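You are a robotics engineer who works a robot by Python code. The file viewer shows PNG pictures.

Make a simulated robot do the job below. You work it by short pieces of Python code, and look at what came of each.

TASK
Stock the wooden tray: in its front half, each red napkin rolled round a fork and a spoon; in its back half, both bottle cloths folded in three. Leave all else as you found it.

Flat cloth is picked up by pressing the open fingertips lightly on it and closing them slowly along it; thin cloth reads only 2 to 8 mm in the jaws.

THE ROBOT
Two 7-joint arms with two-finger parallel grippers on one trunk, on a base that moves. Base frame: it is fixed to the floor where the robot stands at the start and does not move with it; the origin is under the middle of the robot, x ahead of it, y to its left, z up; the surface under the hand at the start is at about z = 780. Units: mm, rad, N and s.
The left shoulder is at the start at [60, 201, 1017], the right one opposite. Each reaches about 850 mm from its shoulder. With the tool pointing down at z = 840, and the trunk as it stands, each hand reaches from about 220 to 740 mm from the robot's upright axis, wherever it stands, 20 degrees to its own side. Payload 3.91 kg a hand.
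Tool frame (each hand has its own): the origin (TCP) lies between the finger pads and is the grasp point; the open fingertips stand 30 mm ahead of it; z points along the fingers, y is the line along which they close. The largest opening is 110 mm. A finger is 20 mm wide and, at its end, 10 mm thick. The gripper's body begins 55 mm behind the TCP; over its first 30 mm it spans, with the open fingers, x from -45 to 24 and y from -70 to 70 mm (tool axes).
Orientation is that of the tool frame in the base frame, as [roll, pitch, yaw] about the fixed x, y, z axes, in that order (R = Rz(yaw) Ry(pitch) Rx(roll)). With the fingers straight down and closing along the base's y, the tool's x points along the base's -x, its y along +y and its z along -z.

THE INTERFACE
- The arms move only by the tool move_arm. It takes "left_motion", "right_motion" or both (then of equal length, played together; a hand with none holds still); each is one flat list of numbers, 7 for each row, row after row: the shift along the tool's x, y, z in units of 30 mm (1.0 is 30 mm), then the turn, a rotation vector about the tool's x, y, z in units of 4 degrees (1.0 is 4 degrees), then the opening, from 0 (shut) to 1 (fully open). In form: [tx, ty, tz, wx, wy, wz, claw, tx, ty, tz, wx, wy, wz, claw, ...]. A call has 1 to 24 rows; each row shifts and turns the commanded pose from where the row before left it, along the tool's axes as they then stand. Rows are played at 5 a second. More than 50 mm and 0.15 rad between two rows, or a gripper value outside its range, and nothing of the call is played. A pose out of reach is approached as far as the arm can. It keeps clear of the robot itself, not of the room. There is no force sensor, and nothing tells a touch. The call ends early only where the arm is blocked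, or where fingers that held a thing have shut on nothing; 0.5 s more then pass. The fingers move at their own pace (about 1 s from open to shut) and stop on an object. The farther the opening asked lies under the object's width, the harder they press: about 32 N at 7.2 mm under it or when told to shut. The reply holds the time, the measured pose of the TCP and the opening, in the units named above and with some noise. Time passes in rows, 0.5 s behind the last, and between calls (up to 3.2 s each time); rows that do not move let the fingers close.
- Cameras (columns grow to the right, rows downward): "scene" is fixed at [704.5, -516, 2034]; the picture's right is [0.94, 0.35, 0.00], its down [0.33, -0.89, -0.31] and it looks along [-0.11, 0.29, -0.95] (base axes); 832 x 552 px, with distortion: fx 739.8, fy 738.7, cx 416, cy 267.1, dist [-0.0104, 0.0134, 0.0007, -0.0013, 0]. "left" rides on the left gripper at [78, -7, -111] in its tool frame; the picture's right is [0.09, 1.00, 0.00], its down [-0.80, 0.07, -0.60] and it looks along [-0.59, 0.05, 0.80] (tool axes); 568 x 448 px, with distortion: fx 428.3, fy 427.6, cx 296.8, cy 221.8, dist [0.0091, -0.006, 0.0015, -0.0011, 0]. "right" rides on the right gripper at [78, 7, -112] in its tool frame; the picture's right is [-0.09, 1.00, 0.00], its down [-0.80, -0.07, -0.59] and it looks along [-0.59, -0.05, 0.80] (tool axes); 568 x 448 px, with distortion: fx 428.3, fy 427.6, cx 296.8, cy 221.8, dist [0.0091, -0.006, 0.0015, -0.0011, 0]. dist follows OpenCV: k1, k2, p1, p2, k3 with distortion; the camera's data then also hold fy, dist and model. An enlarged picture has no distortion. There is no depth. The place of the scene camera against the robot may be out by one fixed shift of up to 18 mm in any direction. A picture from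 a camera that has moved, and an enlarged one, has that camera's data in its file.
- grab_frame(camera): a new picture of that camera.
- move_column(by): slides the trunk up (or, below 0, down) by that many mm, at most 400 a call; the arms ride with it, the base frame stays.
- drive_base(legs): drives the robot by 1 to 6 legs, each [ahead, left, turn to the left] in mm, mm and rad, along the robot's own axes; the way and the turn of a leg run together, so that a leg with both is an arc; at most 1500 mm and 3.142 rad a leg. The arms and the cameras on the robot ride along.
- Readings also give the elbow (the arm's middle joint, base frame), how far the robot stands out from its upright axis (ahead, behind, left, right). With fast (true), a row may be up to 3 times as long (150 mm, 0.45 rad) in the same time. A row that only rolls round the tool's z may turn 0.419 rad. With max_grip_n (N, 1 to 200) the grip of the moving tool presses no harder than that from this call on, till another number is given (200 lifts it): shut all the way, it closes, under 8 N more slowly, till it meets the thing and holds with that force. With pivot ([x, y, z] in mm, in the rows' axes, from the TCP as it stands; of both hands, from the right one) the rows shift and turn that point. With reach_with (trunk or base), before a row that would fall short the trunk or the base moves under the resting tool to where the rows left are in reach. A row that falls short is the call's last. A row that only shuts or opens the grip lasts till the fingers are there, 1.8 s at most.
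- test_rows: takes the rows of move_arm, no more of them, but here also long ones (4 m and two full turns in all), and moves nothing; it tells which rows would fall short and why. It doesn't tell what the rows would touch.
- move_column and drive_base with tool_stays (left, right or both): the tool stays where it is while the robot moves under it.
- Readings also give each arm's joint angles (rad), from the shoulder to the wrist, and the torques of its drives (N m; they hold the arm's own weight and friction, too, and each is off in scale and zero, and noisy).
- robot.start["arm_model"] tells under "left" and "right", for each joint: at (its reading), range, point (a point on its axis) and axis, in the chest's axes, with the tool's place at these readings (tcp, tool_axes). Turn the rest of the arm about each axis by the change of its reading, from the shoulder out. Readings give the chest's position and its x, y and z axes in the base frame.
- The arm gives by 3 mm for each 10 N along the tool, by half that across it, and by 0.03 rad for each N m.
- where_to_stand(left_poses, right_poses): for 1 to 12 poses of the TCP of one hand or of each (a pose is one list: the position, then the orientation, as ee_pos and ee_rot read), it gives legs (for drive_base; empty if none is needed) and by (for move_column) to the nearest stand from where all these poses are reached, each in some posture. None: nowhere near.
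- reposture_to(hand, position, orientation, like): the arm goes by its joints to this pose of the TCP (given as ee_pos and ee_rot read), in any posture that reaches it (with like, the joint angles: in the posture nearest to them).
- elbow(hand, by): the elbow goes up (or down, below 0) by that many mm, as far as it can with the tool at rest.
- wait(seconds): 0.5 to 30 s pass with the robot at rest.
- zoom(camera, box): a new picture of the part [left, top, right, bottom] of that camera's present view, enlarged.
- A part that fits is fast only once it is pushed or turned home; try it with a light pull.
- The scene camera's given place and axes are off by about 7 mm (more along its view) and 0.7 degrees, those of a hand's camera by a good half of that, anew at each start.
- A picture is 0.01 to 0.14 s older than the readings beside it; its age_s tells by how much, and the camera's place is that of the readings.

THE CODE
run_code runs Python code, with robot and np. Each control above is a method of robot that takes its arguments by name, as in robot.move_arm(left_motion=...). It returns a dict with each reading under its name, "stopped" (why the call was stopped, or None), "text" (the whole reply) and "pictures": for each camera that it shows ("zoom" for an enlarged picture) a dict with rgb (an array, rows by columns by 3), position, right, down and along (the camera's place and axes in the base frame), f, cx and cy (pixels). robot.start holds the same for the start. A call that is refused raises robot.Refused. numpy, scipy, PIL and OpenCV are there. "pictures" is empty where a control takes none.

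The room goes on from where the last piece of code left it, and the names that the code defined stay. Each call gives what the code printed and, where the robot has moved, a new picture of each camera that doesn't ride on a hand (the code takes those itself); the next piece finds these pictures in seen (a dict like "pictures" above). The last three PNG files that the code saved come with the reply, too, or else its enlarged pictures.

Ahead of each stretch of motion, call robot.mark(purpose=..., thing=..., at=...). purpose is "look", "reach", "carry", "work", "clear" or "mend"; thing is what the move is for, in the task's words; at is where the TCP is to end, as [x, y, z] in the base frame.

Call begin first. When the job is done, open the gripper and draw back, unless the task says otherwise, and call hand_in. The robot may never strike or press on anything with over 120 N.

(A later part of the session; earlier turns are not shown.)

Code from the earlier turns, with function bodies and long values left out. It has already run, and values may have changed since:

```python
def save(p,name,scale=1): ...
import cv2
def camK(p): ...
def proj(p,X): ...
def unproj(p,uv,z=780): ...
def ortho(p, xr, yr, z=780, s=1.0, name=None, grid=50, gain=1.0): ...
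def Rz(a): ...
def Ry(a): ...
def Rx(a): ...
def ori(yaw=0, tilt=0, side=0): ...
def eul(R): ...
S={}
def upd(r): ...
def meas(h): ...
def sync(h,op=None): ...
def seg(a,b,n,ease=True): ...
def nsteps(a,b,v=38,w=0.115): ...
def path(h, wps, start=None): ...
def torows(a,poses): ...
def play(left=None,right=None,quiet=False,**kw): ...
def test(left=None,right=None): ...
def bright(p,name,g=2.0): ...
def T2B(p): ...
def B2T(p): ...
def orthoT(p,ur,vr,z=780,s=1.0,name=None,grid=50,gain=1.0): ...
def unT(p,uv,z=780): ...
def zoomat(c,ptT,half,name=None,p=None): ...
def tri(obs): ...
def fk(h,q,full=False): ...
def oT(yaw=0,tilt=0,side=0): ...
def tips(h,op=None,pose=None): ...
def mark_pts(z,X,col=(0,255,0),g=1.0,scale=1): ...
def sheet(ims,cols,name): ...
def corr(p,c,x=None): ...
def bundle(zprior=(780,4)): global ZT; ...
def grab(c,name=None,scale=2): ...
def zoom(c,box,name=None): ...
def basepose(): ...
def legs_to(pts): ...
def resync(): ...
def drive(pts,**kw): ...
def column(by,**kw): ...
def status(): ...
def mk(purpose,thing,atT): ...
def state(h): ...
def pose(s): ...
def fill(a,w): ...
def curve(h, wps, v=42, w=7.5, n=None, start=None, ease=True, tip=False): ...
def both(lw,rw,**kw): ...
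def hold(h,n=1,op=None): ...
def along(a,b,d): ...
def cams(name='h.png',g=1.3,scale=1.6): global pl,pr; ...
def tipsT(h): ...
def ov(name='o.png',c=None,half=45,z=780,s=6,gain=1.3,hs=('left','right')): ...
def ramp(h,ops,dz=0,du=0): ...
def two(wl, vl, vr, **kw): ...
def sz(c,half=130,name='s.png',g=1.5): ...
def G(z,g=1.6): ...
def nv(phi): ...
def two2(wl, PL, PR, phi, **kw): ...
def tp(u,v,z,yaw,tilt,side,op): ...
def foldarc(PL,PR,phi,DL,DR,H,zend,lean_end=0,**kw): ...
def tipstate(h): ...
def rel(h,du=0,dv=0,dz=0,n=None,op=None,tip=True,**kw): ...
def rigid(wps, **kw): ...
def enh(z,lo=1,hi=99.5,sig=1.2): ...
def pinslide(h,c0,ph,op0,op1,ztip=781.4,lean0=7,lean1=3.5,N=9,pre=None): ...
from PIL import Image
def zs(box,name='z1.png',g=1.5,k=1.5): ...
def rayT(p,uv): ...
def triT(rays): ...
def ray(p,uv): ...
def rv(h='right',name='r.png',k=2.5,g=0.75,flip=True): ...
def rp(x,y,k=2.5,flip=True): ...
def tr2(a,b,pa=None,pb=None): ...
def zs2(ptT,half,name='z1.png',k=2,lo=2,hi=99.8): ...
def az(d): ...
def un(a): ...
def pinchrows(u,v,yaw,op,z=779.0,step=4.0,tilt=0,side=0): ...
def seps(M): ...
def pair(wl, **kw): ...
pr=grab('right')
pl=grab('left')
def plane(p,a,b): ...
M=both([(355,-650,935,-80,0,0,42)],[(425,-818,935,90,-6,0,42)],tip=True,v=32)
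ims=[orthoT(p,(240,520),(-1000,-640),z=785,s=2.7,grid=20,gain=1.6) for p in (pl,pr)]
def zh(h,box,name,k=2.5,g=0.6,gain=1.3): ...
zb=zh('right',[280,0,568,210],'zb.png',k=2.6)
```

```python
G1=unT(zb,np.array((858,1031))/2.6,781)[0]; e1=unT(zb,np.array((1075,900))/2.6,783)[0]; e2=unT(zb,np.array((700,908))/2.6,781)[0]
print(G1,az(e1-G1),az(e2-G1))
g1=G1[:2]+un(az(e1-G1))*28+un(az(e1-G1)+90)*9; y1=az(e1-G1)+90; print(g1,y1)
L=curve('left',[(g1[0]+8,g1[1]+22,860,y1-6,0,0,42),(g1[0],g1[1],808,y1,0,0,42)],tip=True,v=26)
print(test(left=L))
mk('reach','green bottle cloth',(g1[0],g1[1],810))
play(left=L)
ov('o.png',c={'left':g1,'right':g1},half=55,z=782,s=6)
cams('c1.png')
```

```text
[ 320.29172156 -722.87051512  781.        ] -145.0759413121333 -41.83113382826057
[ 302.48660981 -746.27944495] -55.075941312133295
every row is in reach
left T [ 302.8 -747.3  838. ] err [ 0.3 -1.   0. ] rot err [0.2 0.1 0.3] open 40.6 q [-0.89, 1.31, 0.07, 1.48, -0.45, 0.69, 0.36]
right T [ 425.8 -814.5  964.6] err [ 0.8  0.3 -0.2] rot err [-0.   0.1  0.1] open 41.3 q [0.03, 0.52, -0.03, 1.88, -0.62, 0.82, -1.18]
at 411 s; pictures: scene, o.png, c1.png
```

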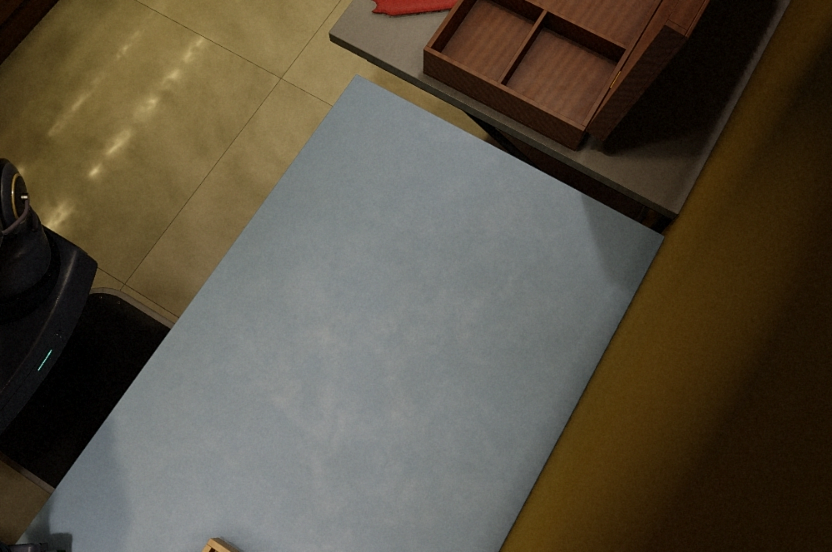

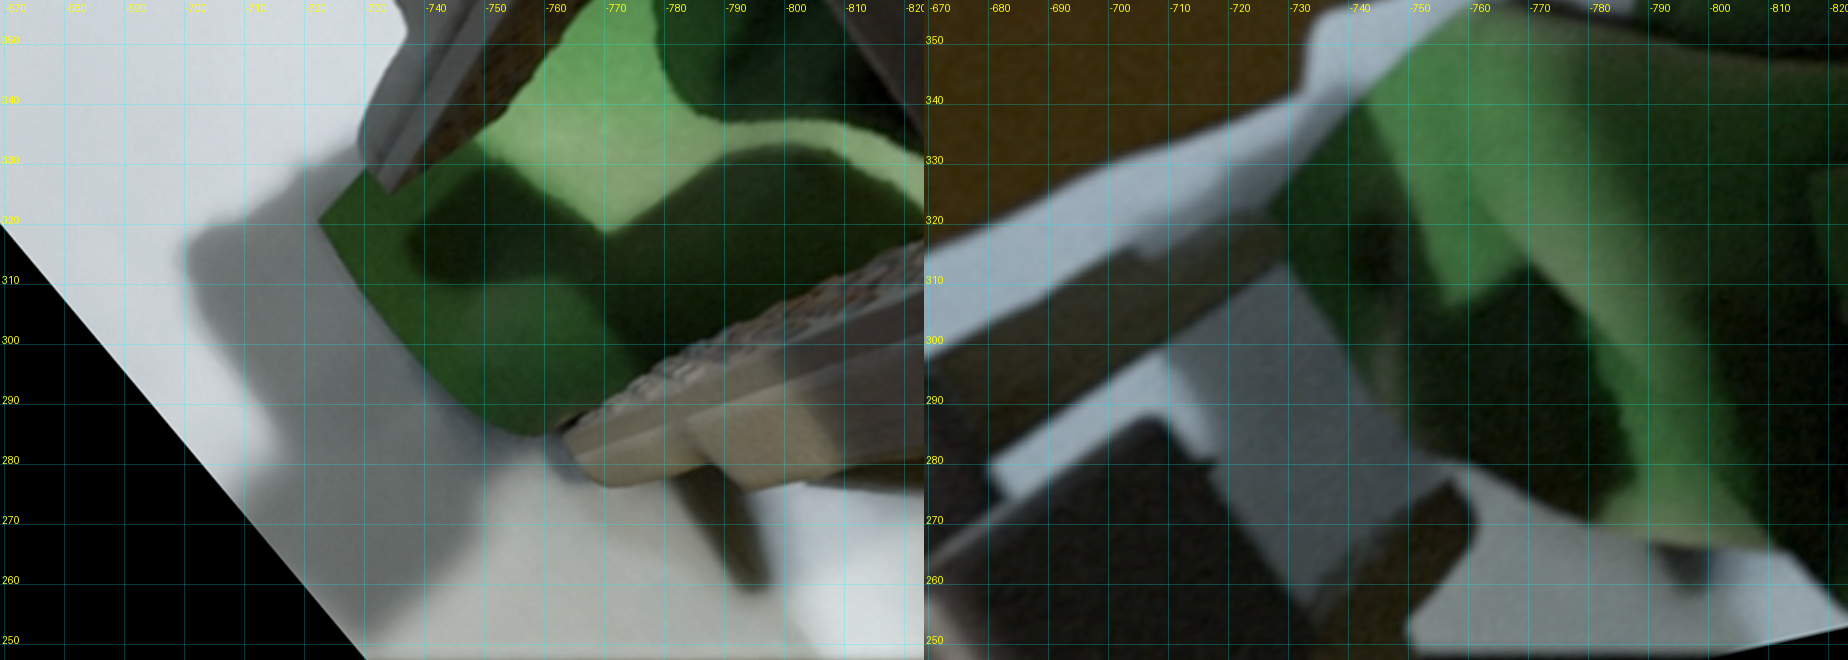

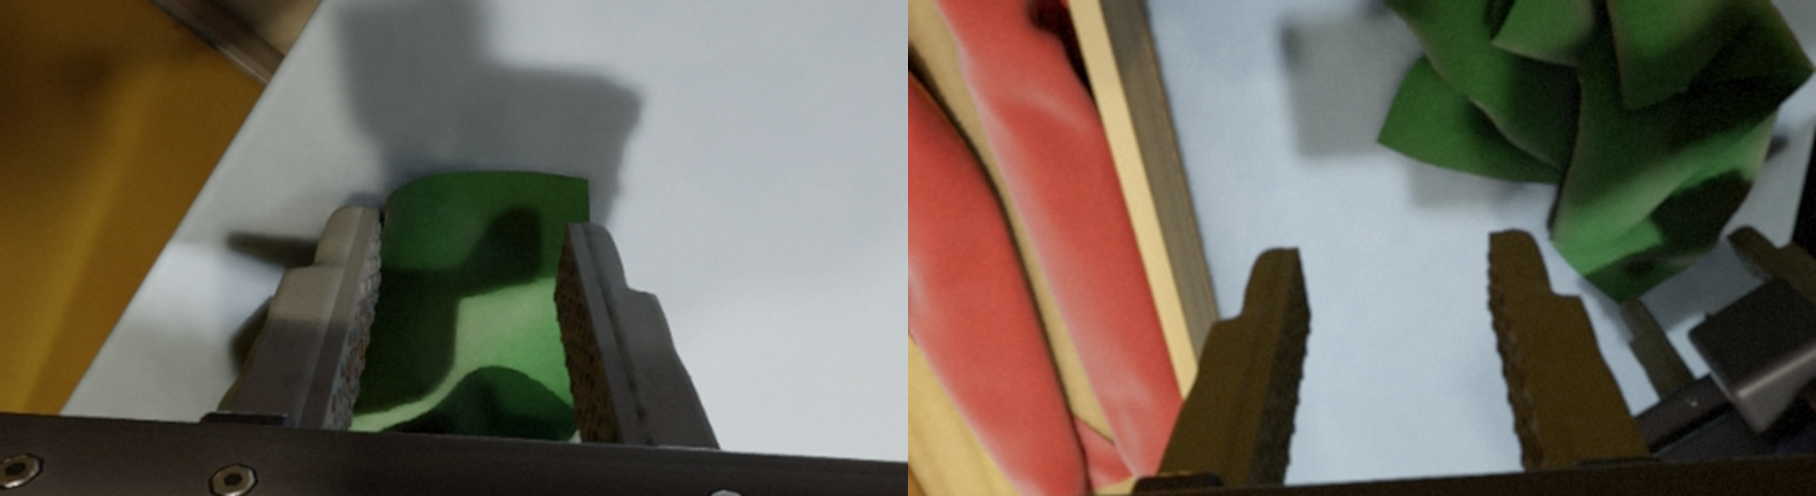

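```python
mk('reach','green bottle cloth',(305,-748.5,809))
L=curve('left',[(305,-748.5,790,-53,0,0,42),(305,-748.5,779.2,-53,0,0,42)],tip=True,v=14)+pinchrows(305,-748.5,-53,42,z=779.2)
play(left=L)
cams('c1.png')
```

```text
left T [ 306.6 -749.7  812.2] err [ 1.6 -1.2  3. ] rot err [-0.1  0.   0.2] open 1.5 q [-0.88, 1.37, 0.05, 1.45, -0.45, 0.65, 0.38]
right T [ 425.7 -814.5  964.6] err [ 0.7  0.3 -0.2] rot err [-0.   0.1  0.1] open 41.3 q [0.03, 0.52, -0.03, 1.88, -0.62, 0.82, -1.18]
at 417 s; pictures: scene, c1.png
```

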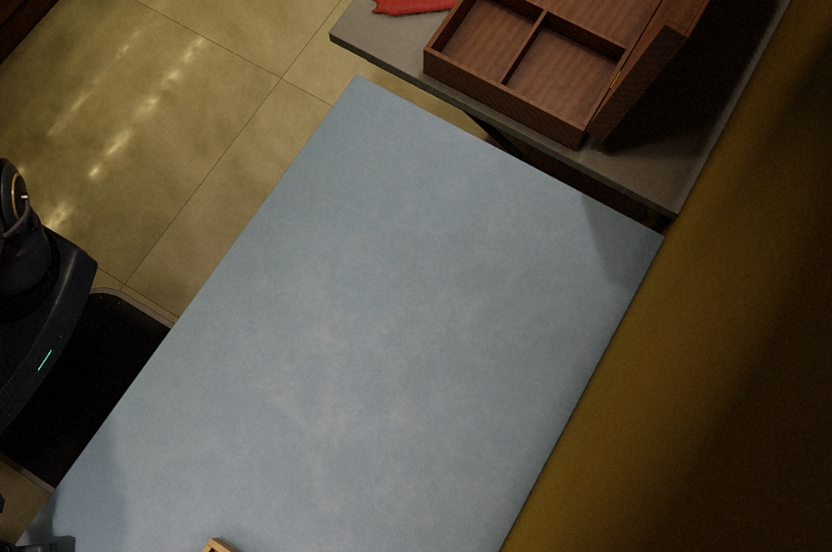

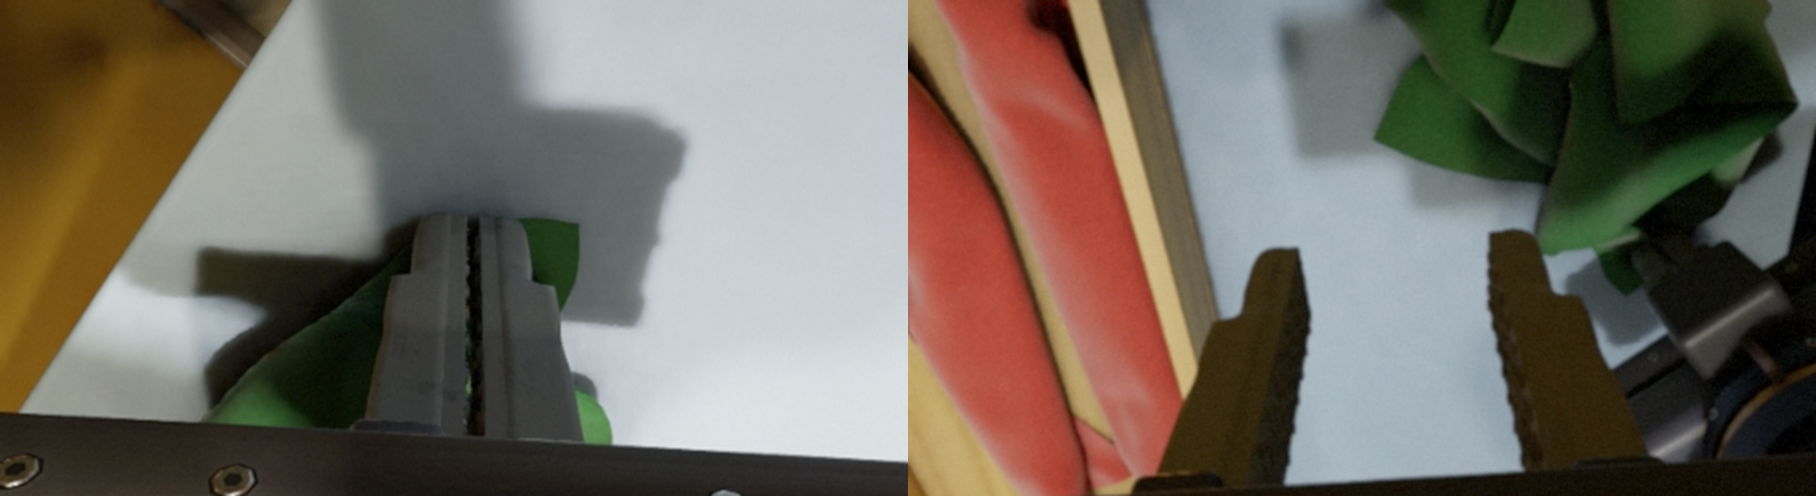

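```python
L=curve('left',[(306,-740,805,-53,0,0,0),(312,-690,850,-56,0,0,0)],tip=True,n=8)
R=curve('right',[(415,-814,880,82,-2,0,42),(407,-812,820,75,0,0,42)],tip=True,n=8)
R=hold('right',2)+R
print(test(left=L+L[-1:]*2,right=R))
mk('reach','green bottle cloth',(405,-812,810))
play(left=L,right=R)
print(S['stands out'])
ov('o.png',half=55,z=782,s=6,hs=('right',),gain=1.7)
cams('c1.png')
```

```text
every row is in reach
left T [ 312.2 -690.5  879.9] err [ 0.2 -0.5 -0.1] rot err [0.1 0.  0.1] open 1.4 q [-0.81, 1.12, 0.08, 1.68, -0.49, 0.67, 0.31]
right T [ 406.9 -811.8  849.2] err [-0.1  0.2 -0.8] rot err [-0.1 -0.2  0.1] open 41.3 q [0.11, 0.76, -0.13, 1.94, -0.62, 0.44, -0.95]
[480.0, 290.0, 300.0, 380.0]
at 420 s; pictures: scene, o.png, c1.png
```

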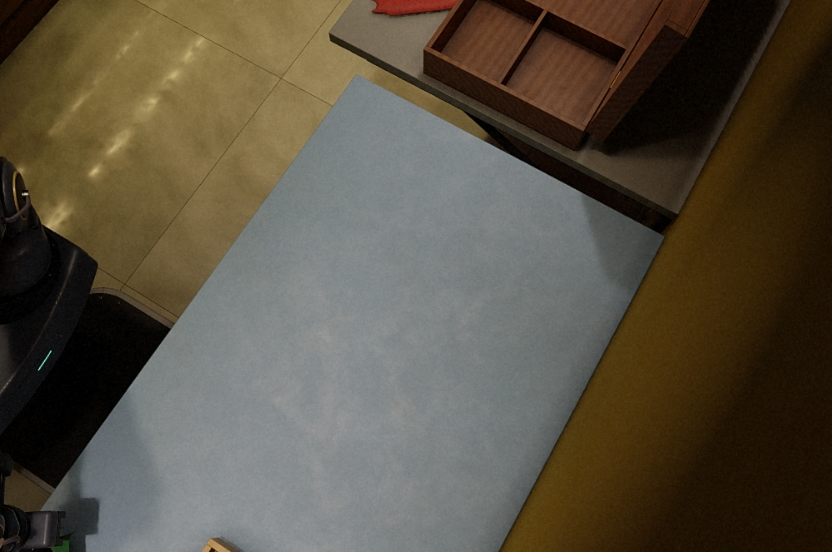

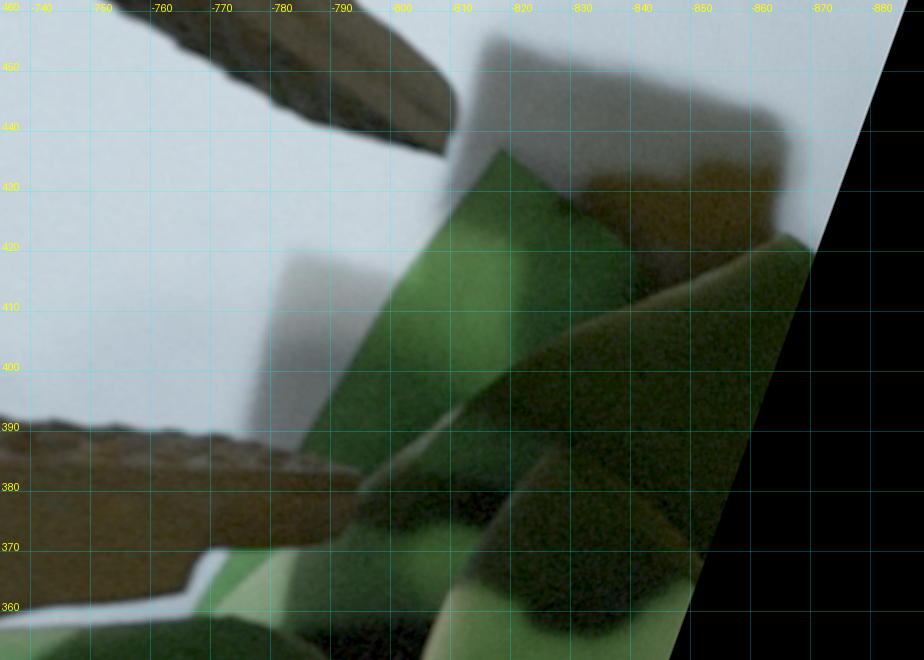

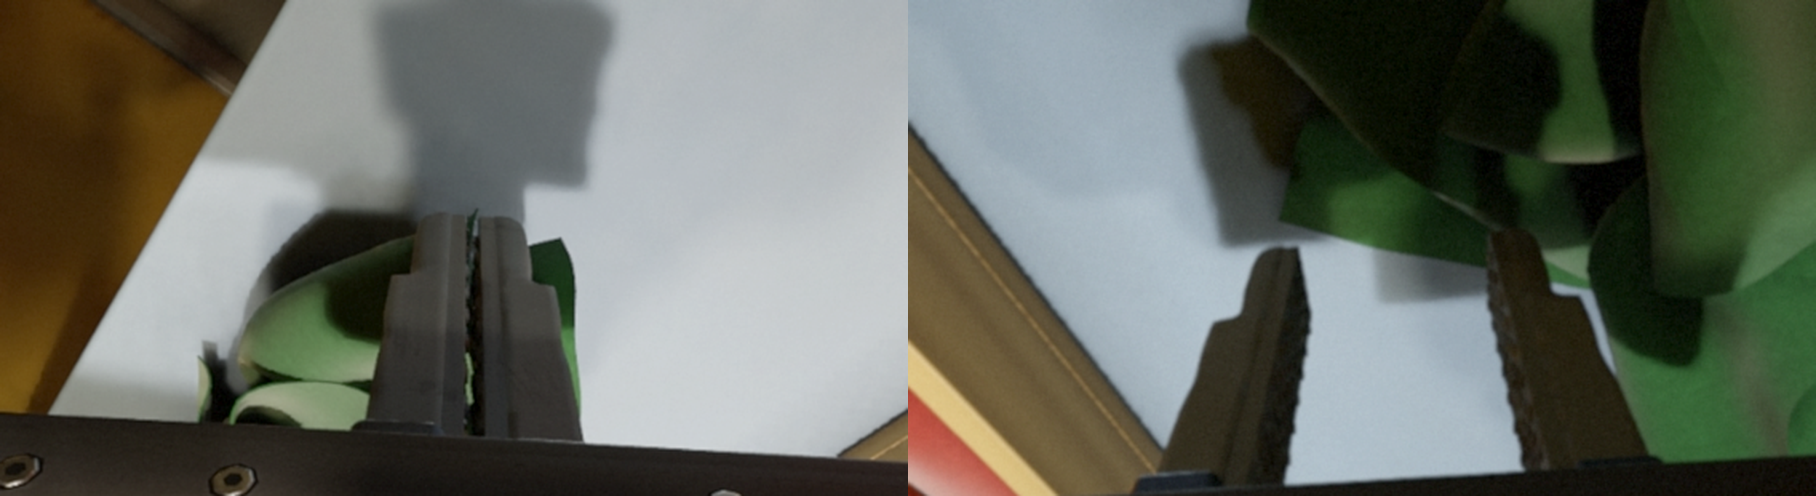

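```python
mk('reach','green bottle cloth',(410.5,-807.5,809))
R=curve('right',[(410.5,-806.5,803,60,0,0,42),(410.5,-807.5,788,57,0,0,42),(410.5,-807.5,779.0,57,0,0,42)],tip=True,v=13)+pinchrows(410.5,-807.5,57,42,z=779.0)
play(right=R)
cams('c1.png',g=1.7)
```

```text
left T [ 312.1 -689.8  880.2] err [0.1 0.2 0.2] rot err [0.1 0.  0.1] open 1.4 q [-0.81, 1.12, 0.08, 1.68, -0.49, 0.67, 0.31]
right T [ 411.1 -807.1  811.2] err [0.6 0.4 2.2] rot err [-0.  -0.1 -0.1] open 2.0 q [0.06, 0.89, -0.23, 1.89, -0.52, 0.34, -0.69]
at 426 s; pictures: scene, c1.png
```

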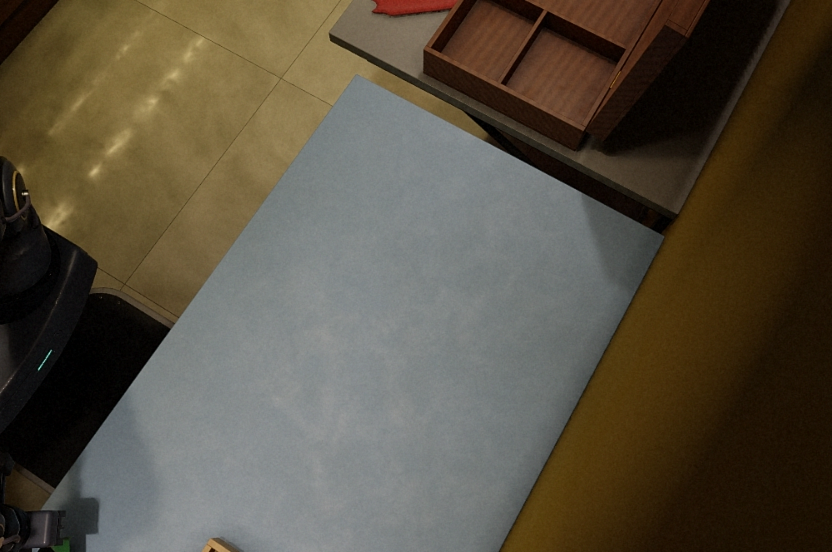

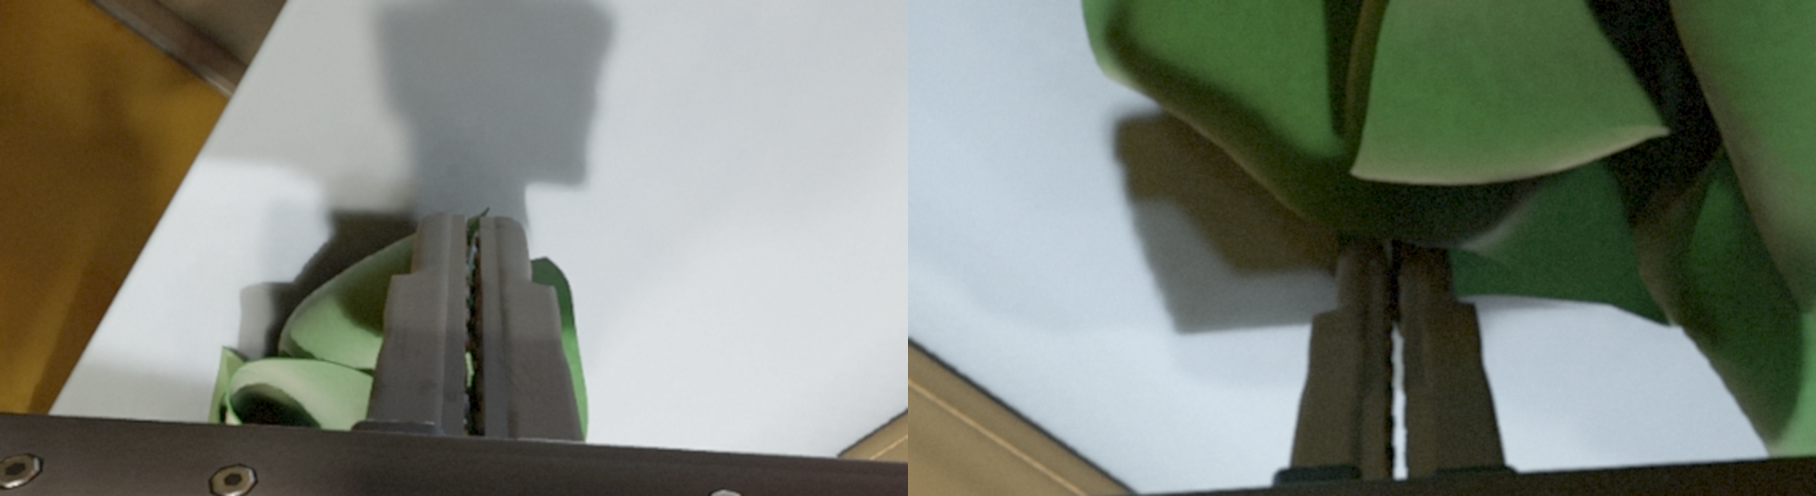

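```python
M=both([(322,-670,920,-58,0,0,0),(360,-610,1050,-66,3,0,0),(405,-555,1185,-75,8,0,0)],
       [(412,-805,880,60,0,0,0),(415,-795,1040,67,3,0,0),(425,-775,1185,75,8,0,0)],tip=True,v=28)
print(seps(M),test(**M))
mk('carry','green bottle cloth',(415,-665,1215))
play(**M)
print(S['stands out'],B2T(S['right_elbow']))
cams('c1.png',g=1.6)
```

```text
[170, 171, 173, 175, 178, 181, 186, 190, 195, 199, 204, 208, 212, 216, 219, 221] every row is in reach
left T [ 403.3 -553.7 1215.4] err [-0.6 -2.8  0.7] rot err [-0.9  0.1 -0.4] open 1.4 q [-0.45, 0.44, 0.3, 1.41, -0.3, 1.42, -0.54]
right T [ 423.9 -774.3 1216. ] err [-0.   4.7  1.3] rot err [ 0.9 -0.1  0.1] open 2.0 q [-0.07, 0.18, 0.09, 1.48, -0.22, 1.48, -1.14]
[500.0, 290.0, 320.0, 380.0] [ 106.99970244 -860.34182955 1429.        ]
at 429 s; pictures: scene, c1.png
```

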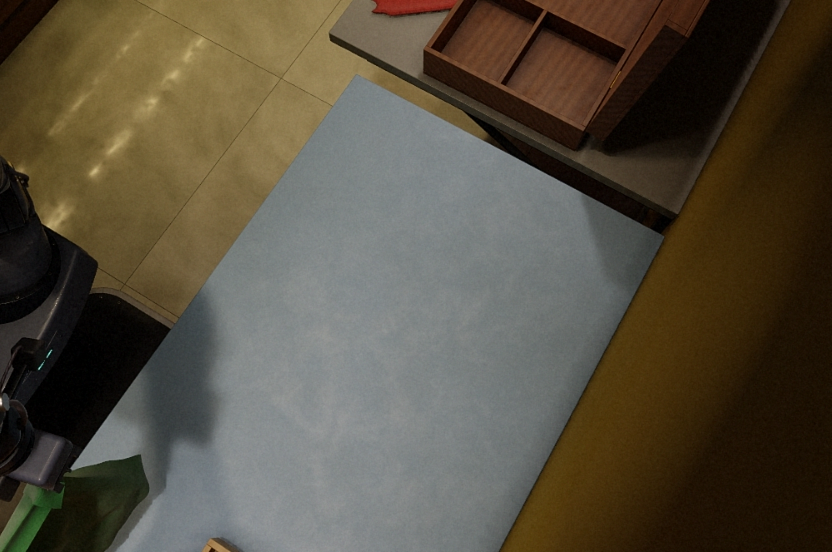

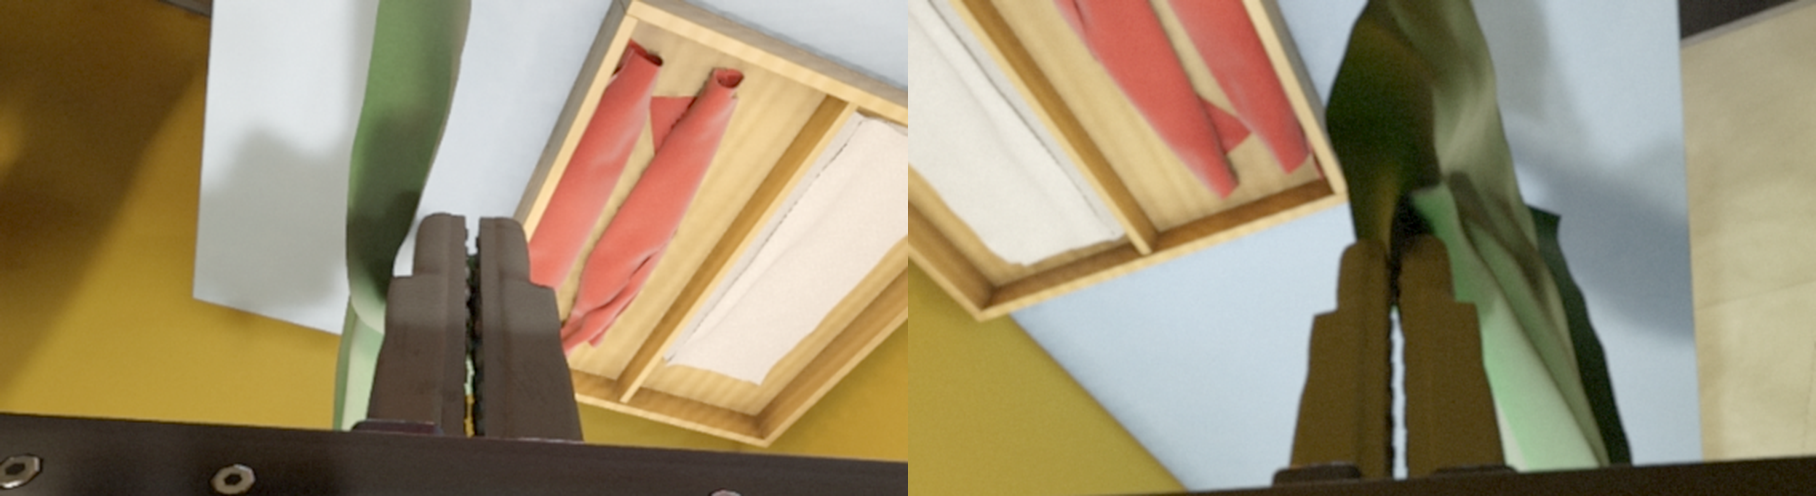

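```python
M=both([(408,-562,1185,-68,8,0,0)],[(422,-767,1185,68,8,0,0)],tip=True,n=2)
mk('carry','green bottle cloth',(430,-180,1215))
play(**M)
drive([(0,-70,0)])
status()
ps=grab('scene'); a=tipstate('left'); b=tipstate('right'); c=proj(ps,T2B([(a[0]+b[0])/2,(a[1]+b[1])/2,1040]))[0]
pz=zs([c[0]-180,c[1]-120,c[0]+180,c[1]+120],k=2,g=2.2)
cams('c1.png',g=1.6)
```

```text
left T [ 406.7 -557.9 1215.7] err [0.3 0.2 1. ] rot err [ 0.1  0.1 -0.2] open 1.4 q [-0.48, 0.46, 0.27, 1.4, -0.32, 1.43, -0.4]
right T [ 421.  -769.8 1215.3] err [0.5 1.1 0.6] rot err [0.  0.  0.2] open 2.0 q [-0.09, 0.17, 0.09, 1.5, -0.24, 1.46, -0.99]
base [ -0.2 -79.4   0.1] None [490.0, 290.0, 310.0, 380.0]
left T [ 423.   -88.4 1215. ] err [0. 0. 0.] rot err [0. 0. 0.] open 1.4 q [-0.49, 0.46, 0.27, 1.4, -0.32, 1.43, -0.4]
right T [ 436.5 -300.  1214.3] err [0. 0. 0.] rot err [0. 0. 0.] open 2.0 q [-0.09, 0.17, 0.08, 1.51, -0.24, 1.45, -0.99]
at 434 s; pictures: scene, z1.png, c1.png
```

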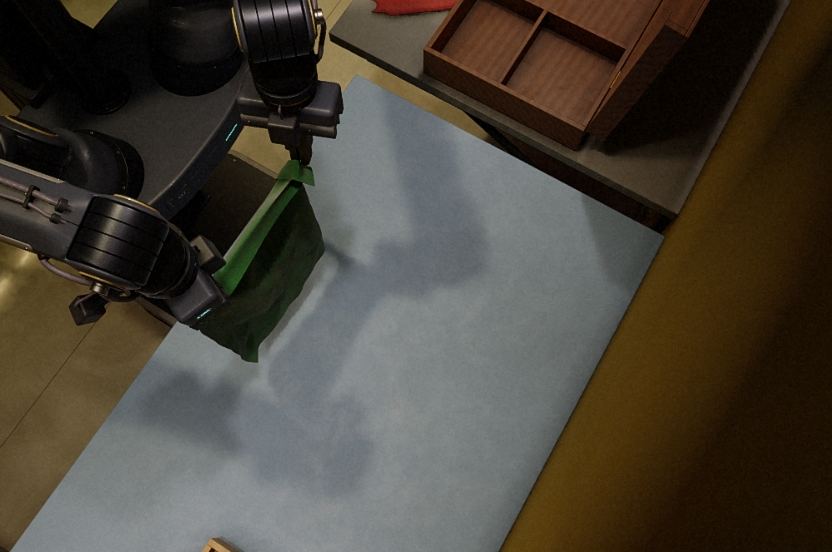

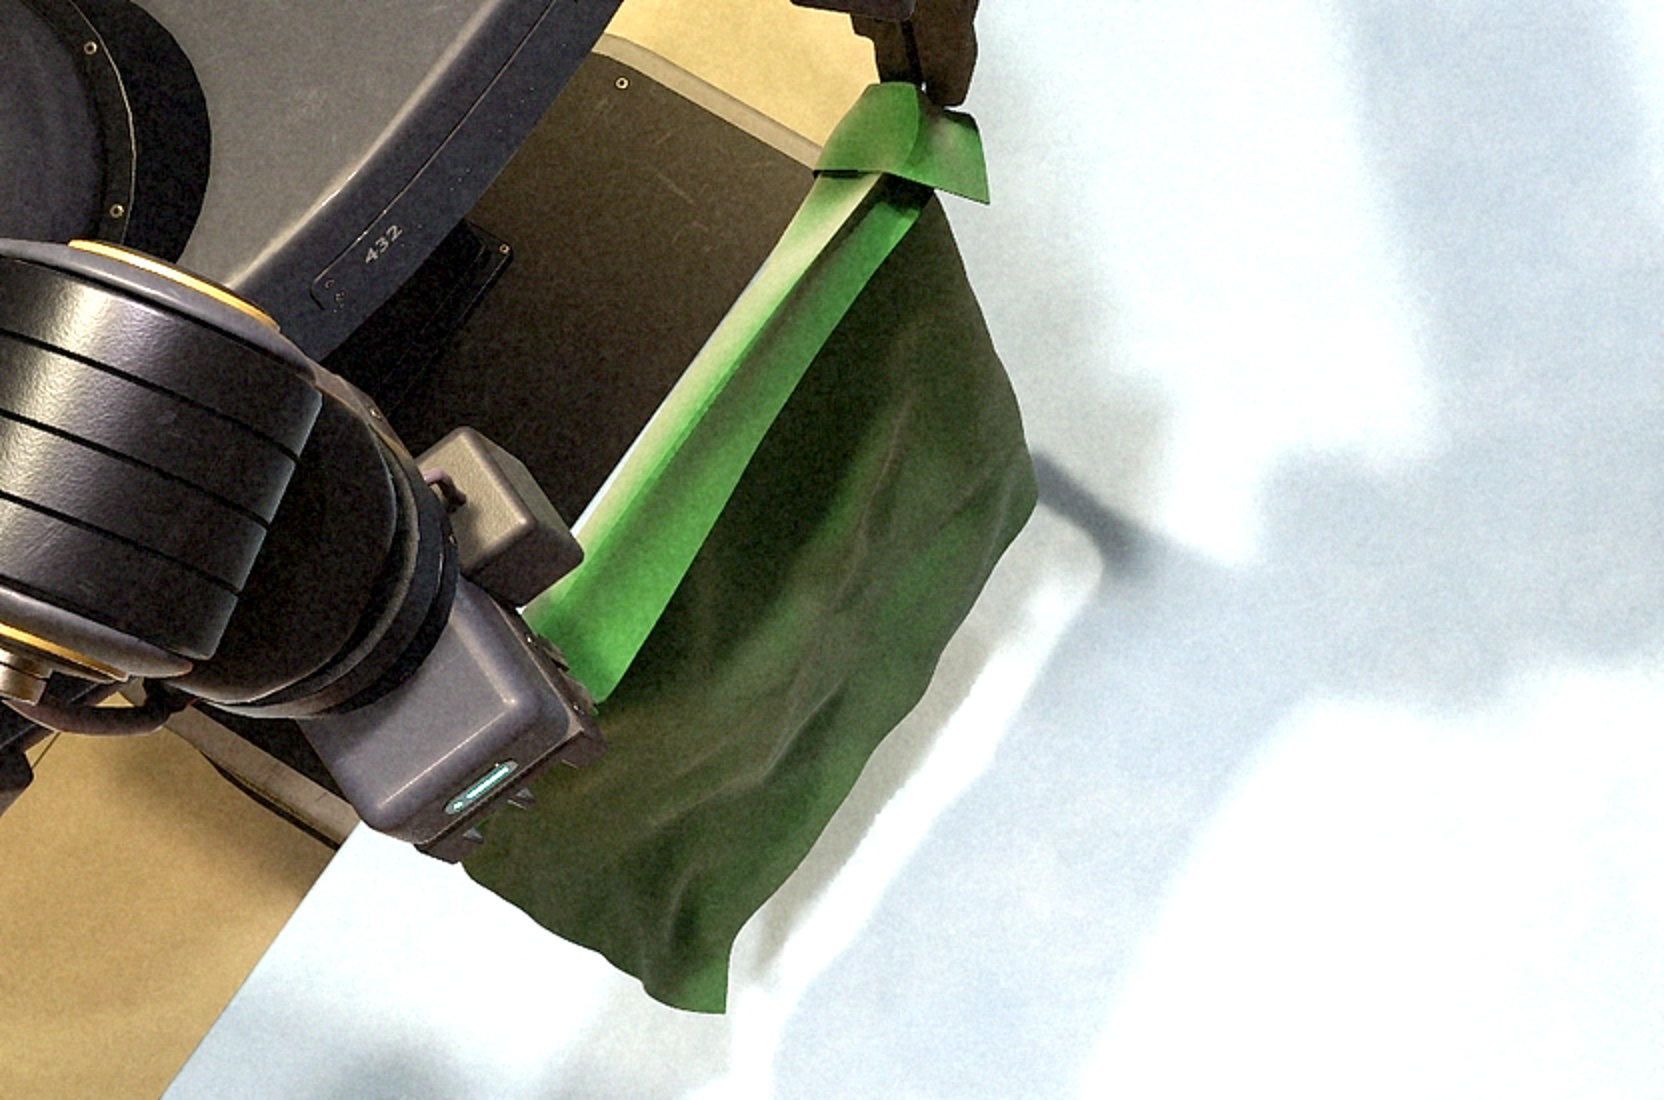

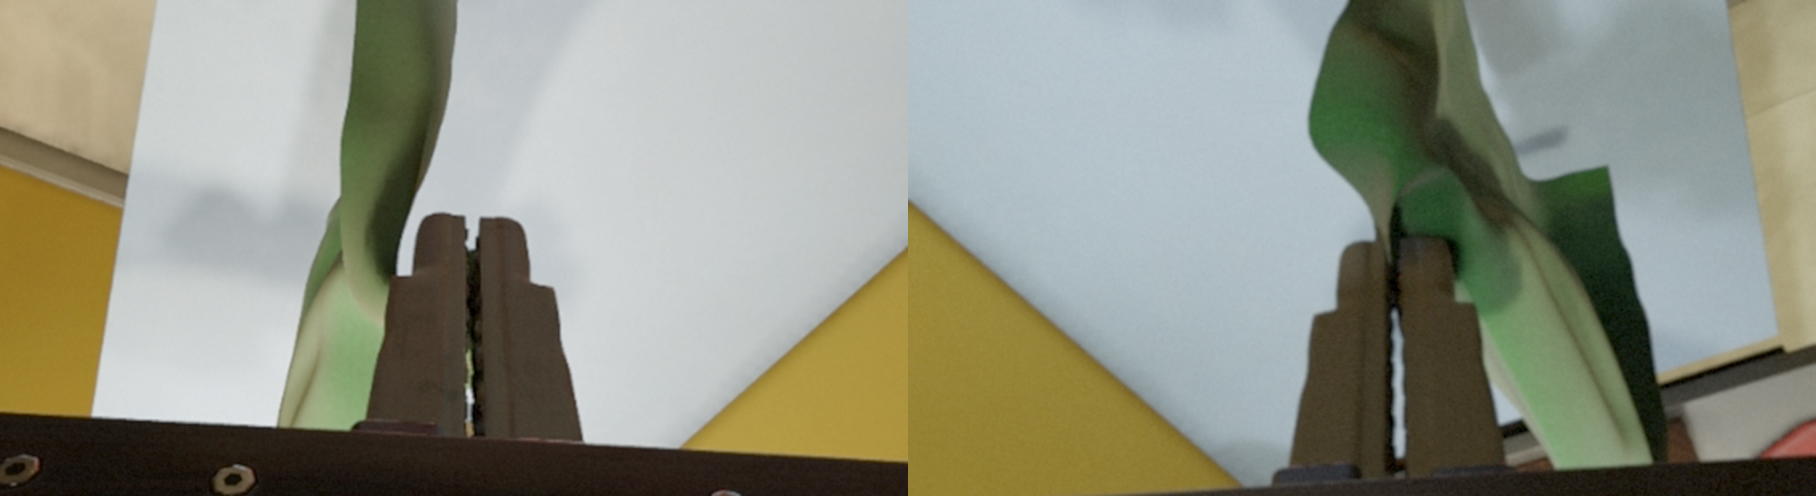

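```python
print(triT([rayT(pz,np.array((1040,495))/2),rayT(pr,((1607-908)/1.6,167/1.6))]))
for z in (800,830,860,890): print(z,unT(pz,np.array([(725,1013),(1040,495)])/2,z).round().tolist(),unT(pr,((1607-908)/1.6,167/1.6),z).round().tolist())
c=proj(ps,T2B([425,-100,1175]))[0]
pa=zs([c[0]-54,c[1]-36,c[0]+54,c[1]+36],k=2,g=2.2)
```

```text
(array([386.18364027, -79.24413609, 826.62988532]), [28.542431091193006, 28.542431091192874])
800 [[417.0, -319.0, 800.0], [405.0, -88.0, 800.0]] [[360.0, -42.0, 800.0]]
830 [[425.0, -321.0, 830.0], [414.0, -95.0, 830.0]] [[362.0, -62.0, 830.0]]
860 [[434.0, -322.0, 860.0], [423.0, -102.0, 860.0]] [[364.0, -82.0, 860.0]]
890 [[442.0, -324.0, 890.0], [431.0, -109.0, 890.0]] [[366.0, -102.0, 890.0]]
at 434 s; pictures: z1.png
```

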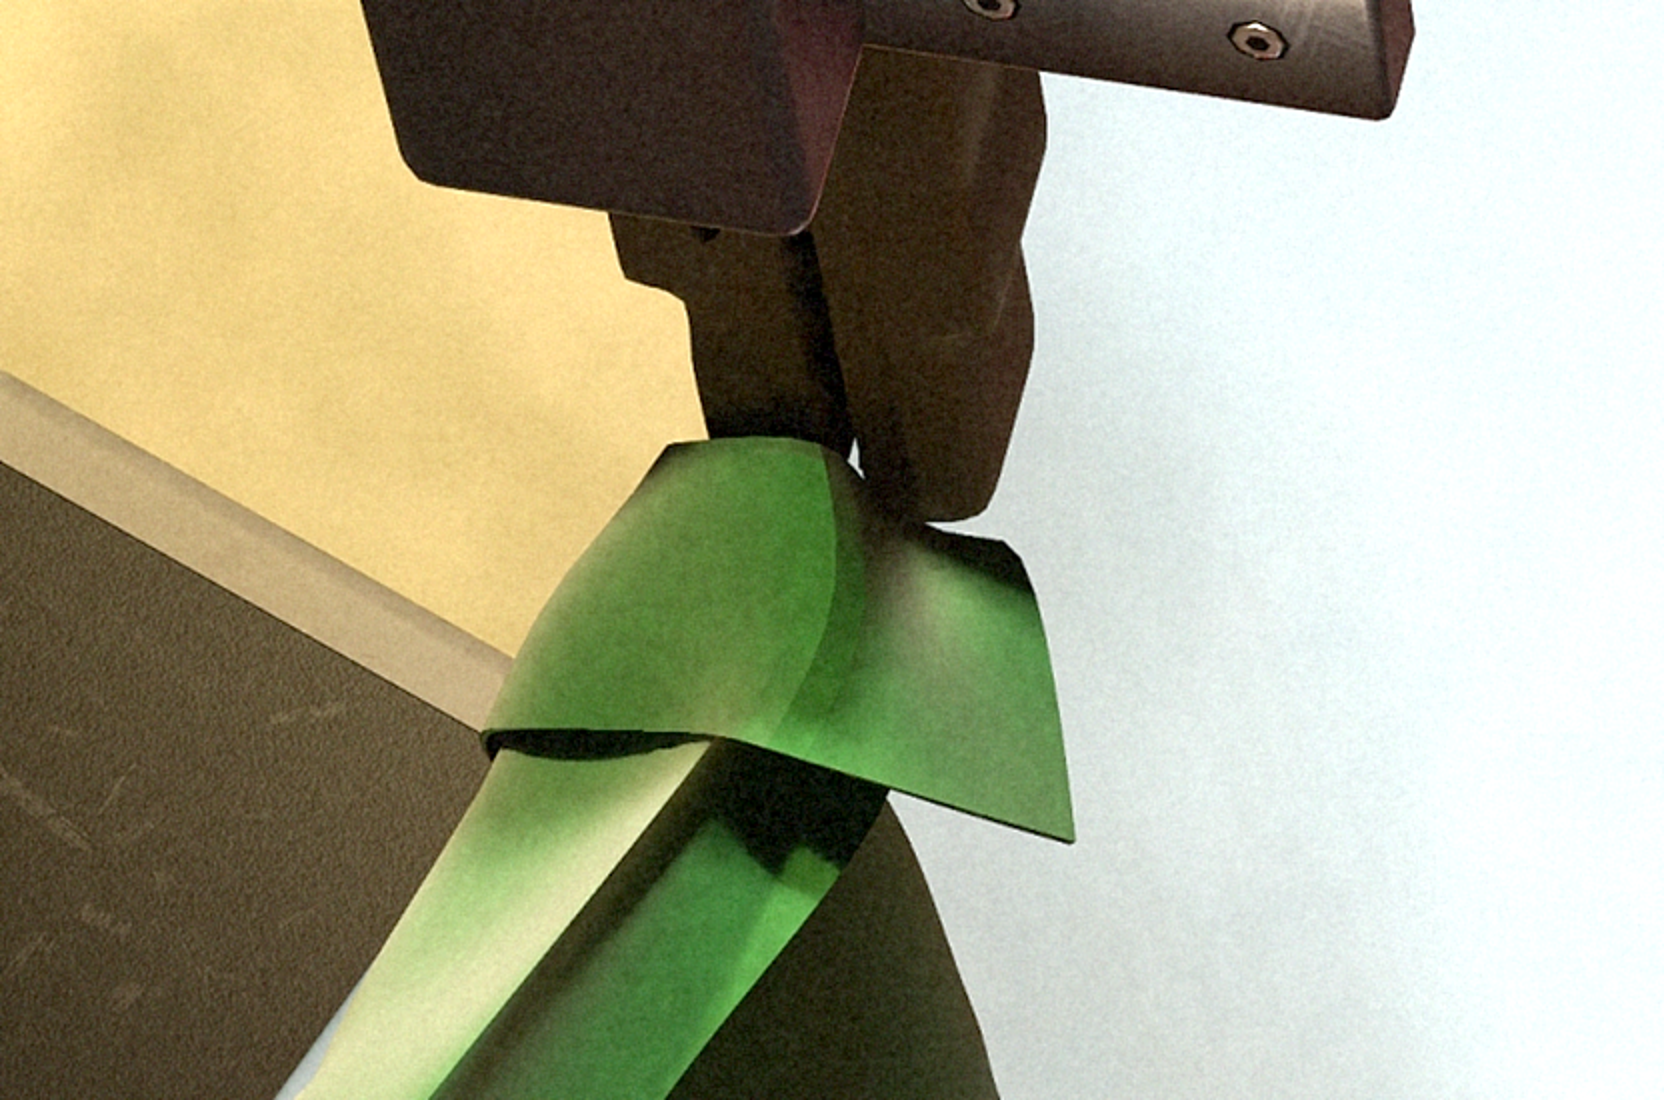

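```python
M=both([(520,-75,1185,-38,13,0,0),(660,-55,1175,-4,22,0,0)],[(528,-279,1185,42,13,0,0),(660,-258,1175,12,22,0,0)],tip=True,v=24,w=6)
print(seps(M),test(**M))
mk('work','green bottle cloth',(650,-156,1203))
play(**M)
ps=grab('scene'); c=proj(ps,T2B([660,-156,1040]))[0]
pz=zs([c[0]-180,c[1]-120,c[0]+180,c[1]+120],k=2,g=2.0)
cams('c1.png',g=1.6)
```

```text
[204, 204, 204, 204, 204, 204, 203, 203, 203, 203, 203, 203, 203] every row is in reach
left T [ 648.8  -53.3 1203.1] err [0.1 0.9 0.3] rot err [-0.1 -0.1 -0.1] open 1.4 q [-0.49, 0.86, -0.05, 0.76, -0.42, 1.31, 0.38]
right T [ 649.4 -259.8 1203. ] err [0.4 0.6 0.2] rot err [0.  0.  0.2] open 2.0 q [-0.23, 0.66, -0.08, 0.93, -0.28, 1.23, -0.05]
at 439 s; pictures: scene, z1.png, c1.png
```

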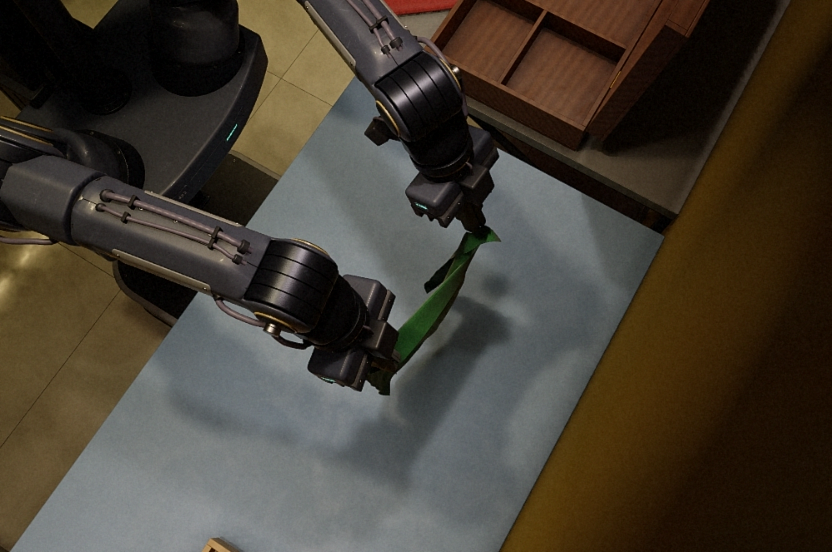

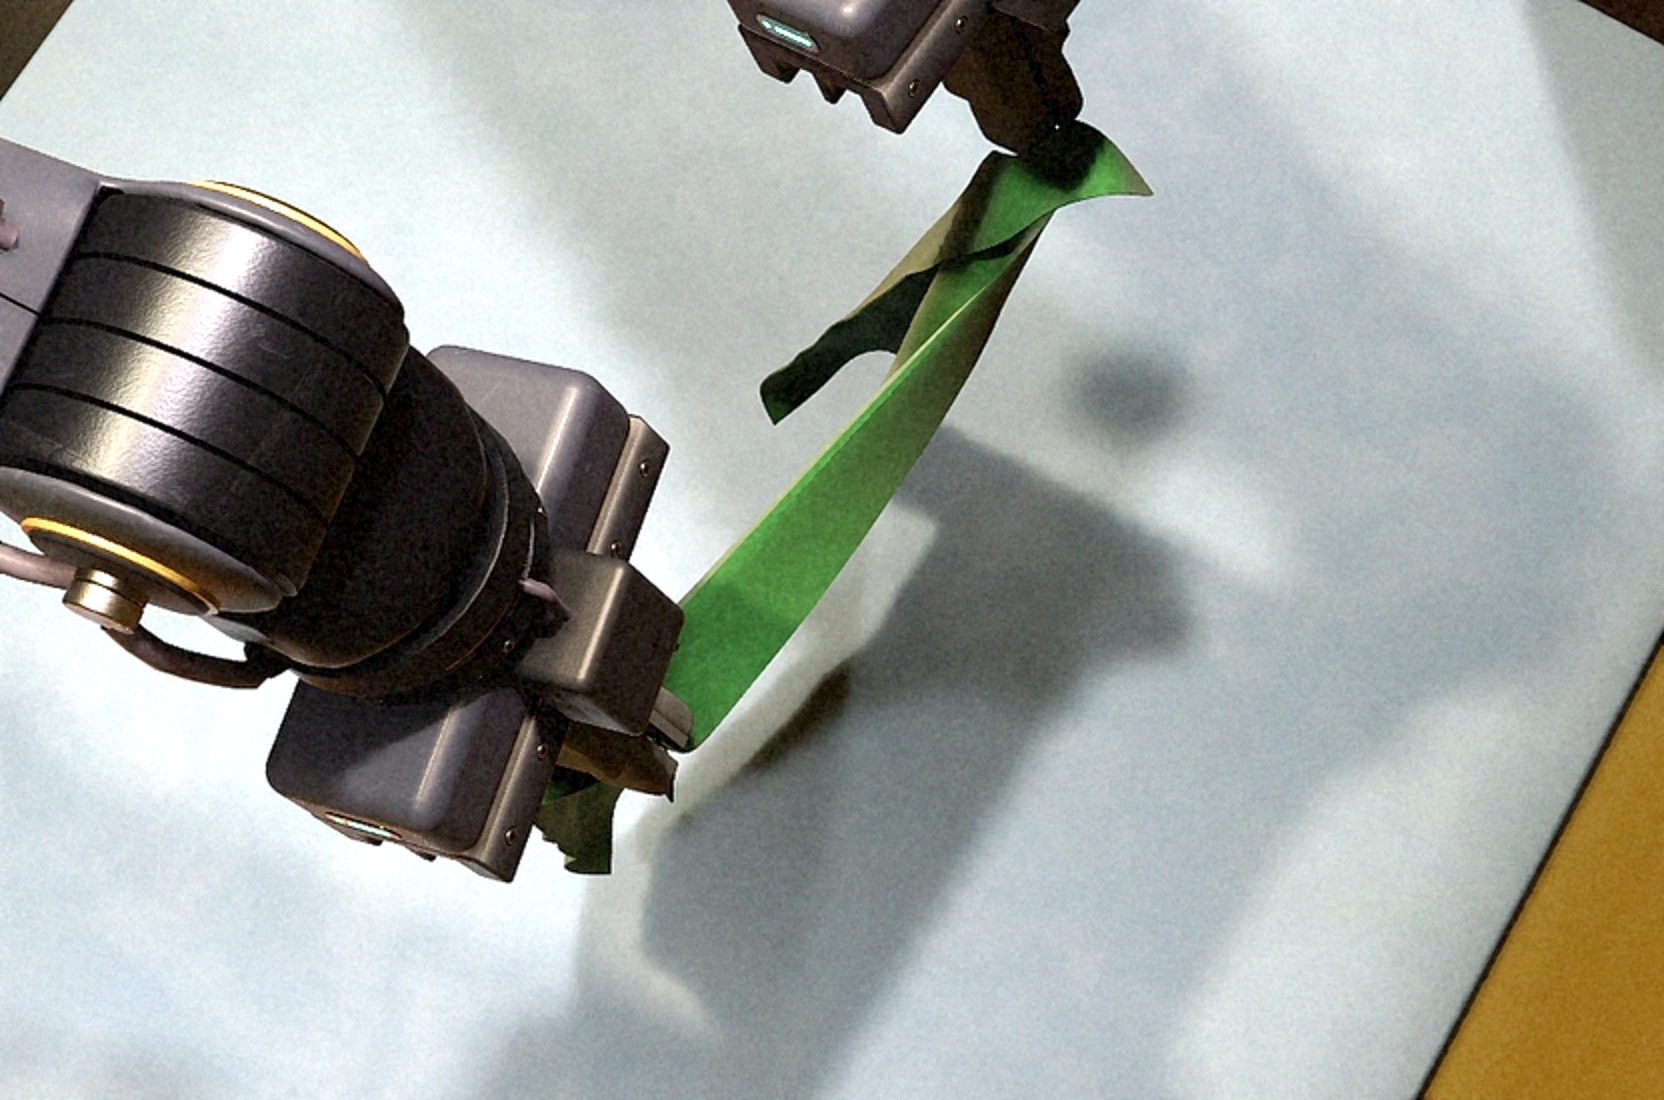

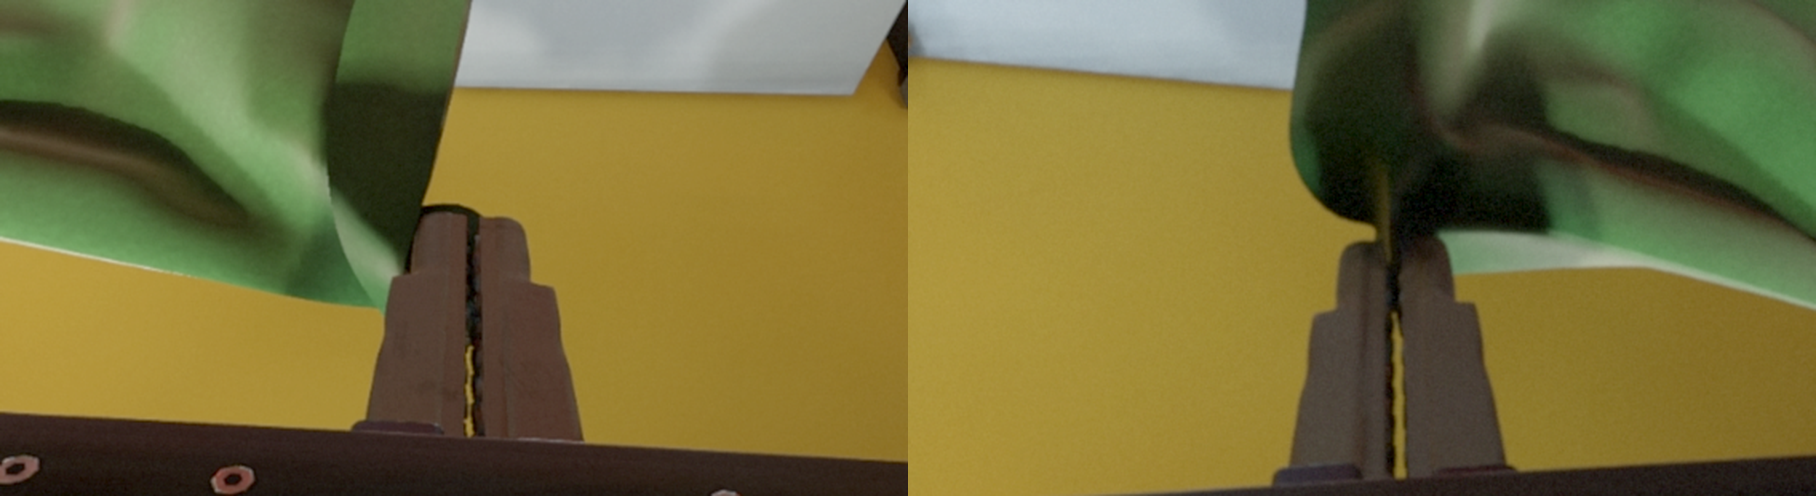

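```python
c=proj(ps,T2B([660,-75,1120]))[0]
pa=zs([c[0]-75,c[1]-50,c[0]+75,c[1]+50],k=2,g=2.6)
pl=rv('left',name='l.png',k=2,g=0.7)
```

```text
at 440 s; pictures: z1.png, l.png
```

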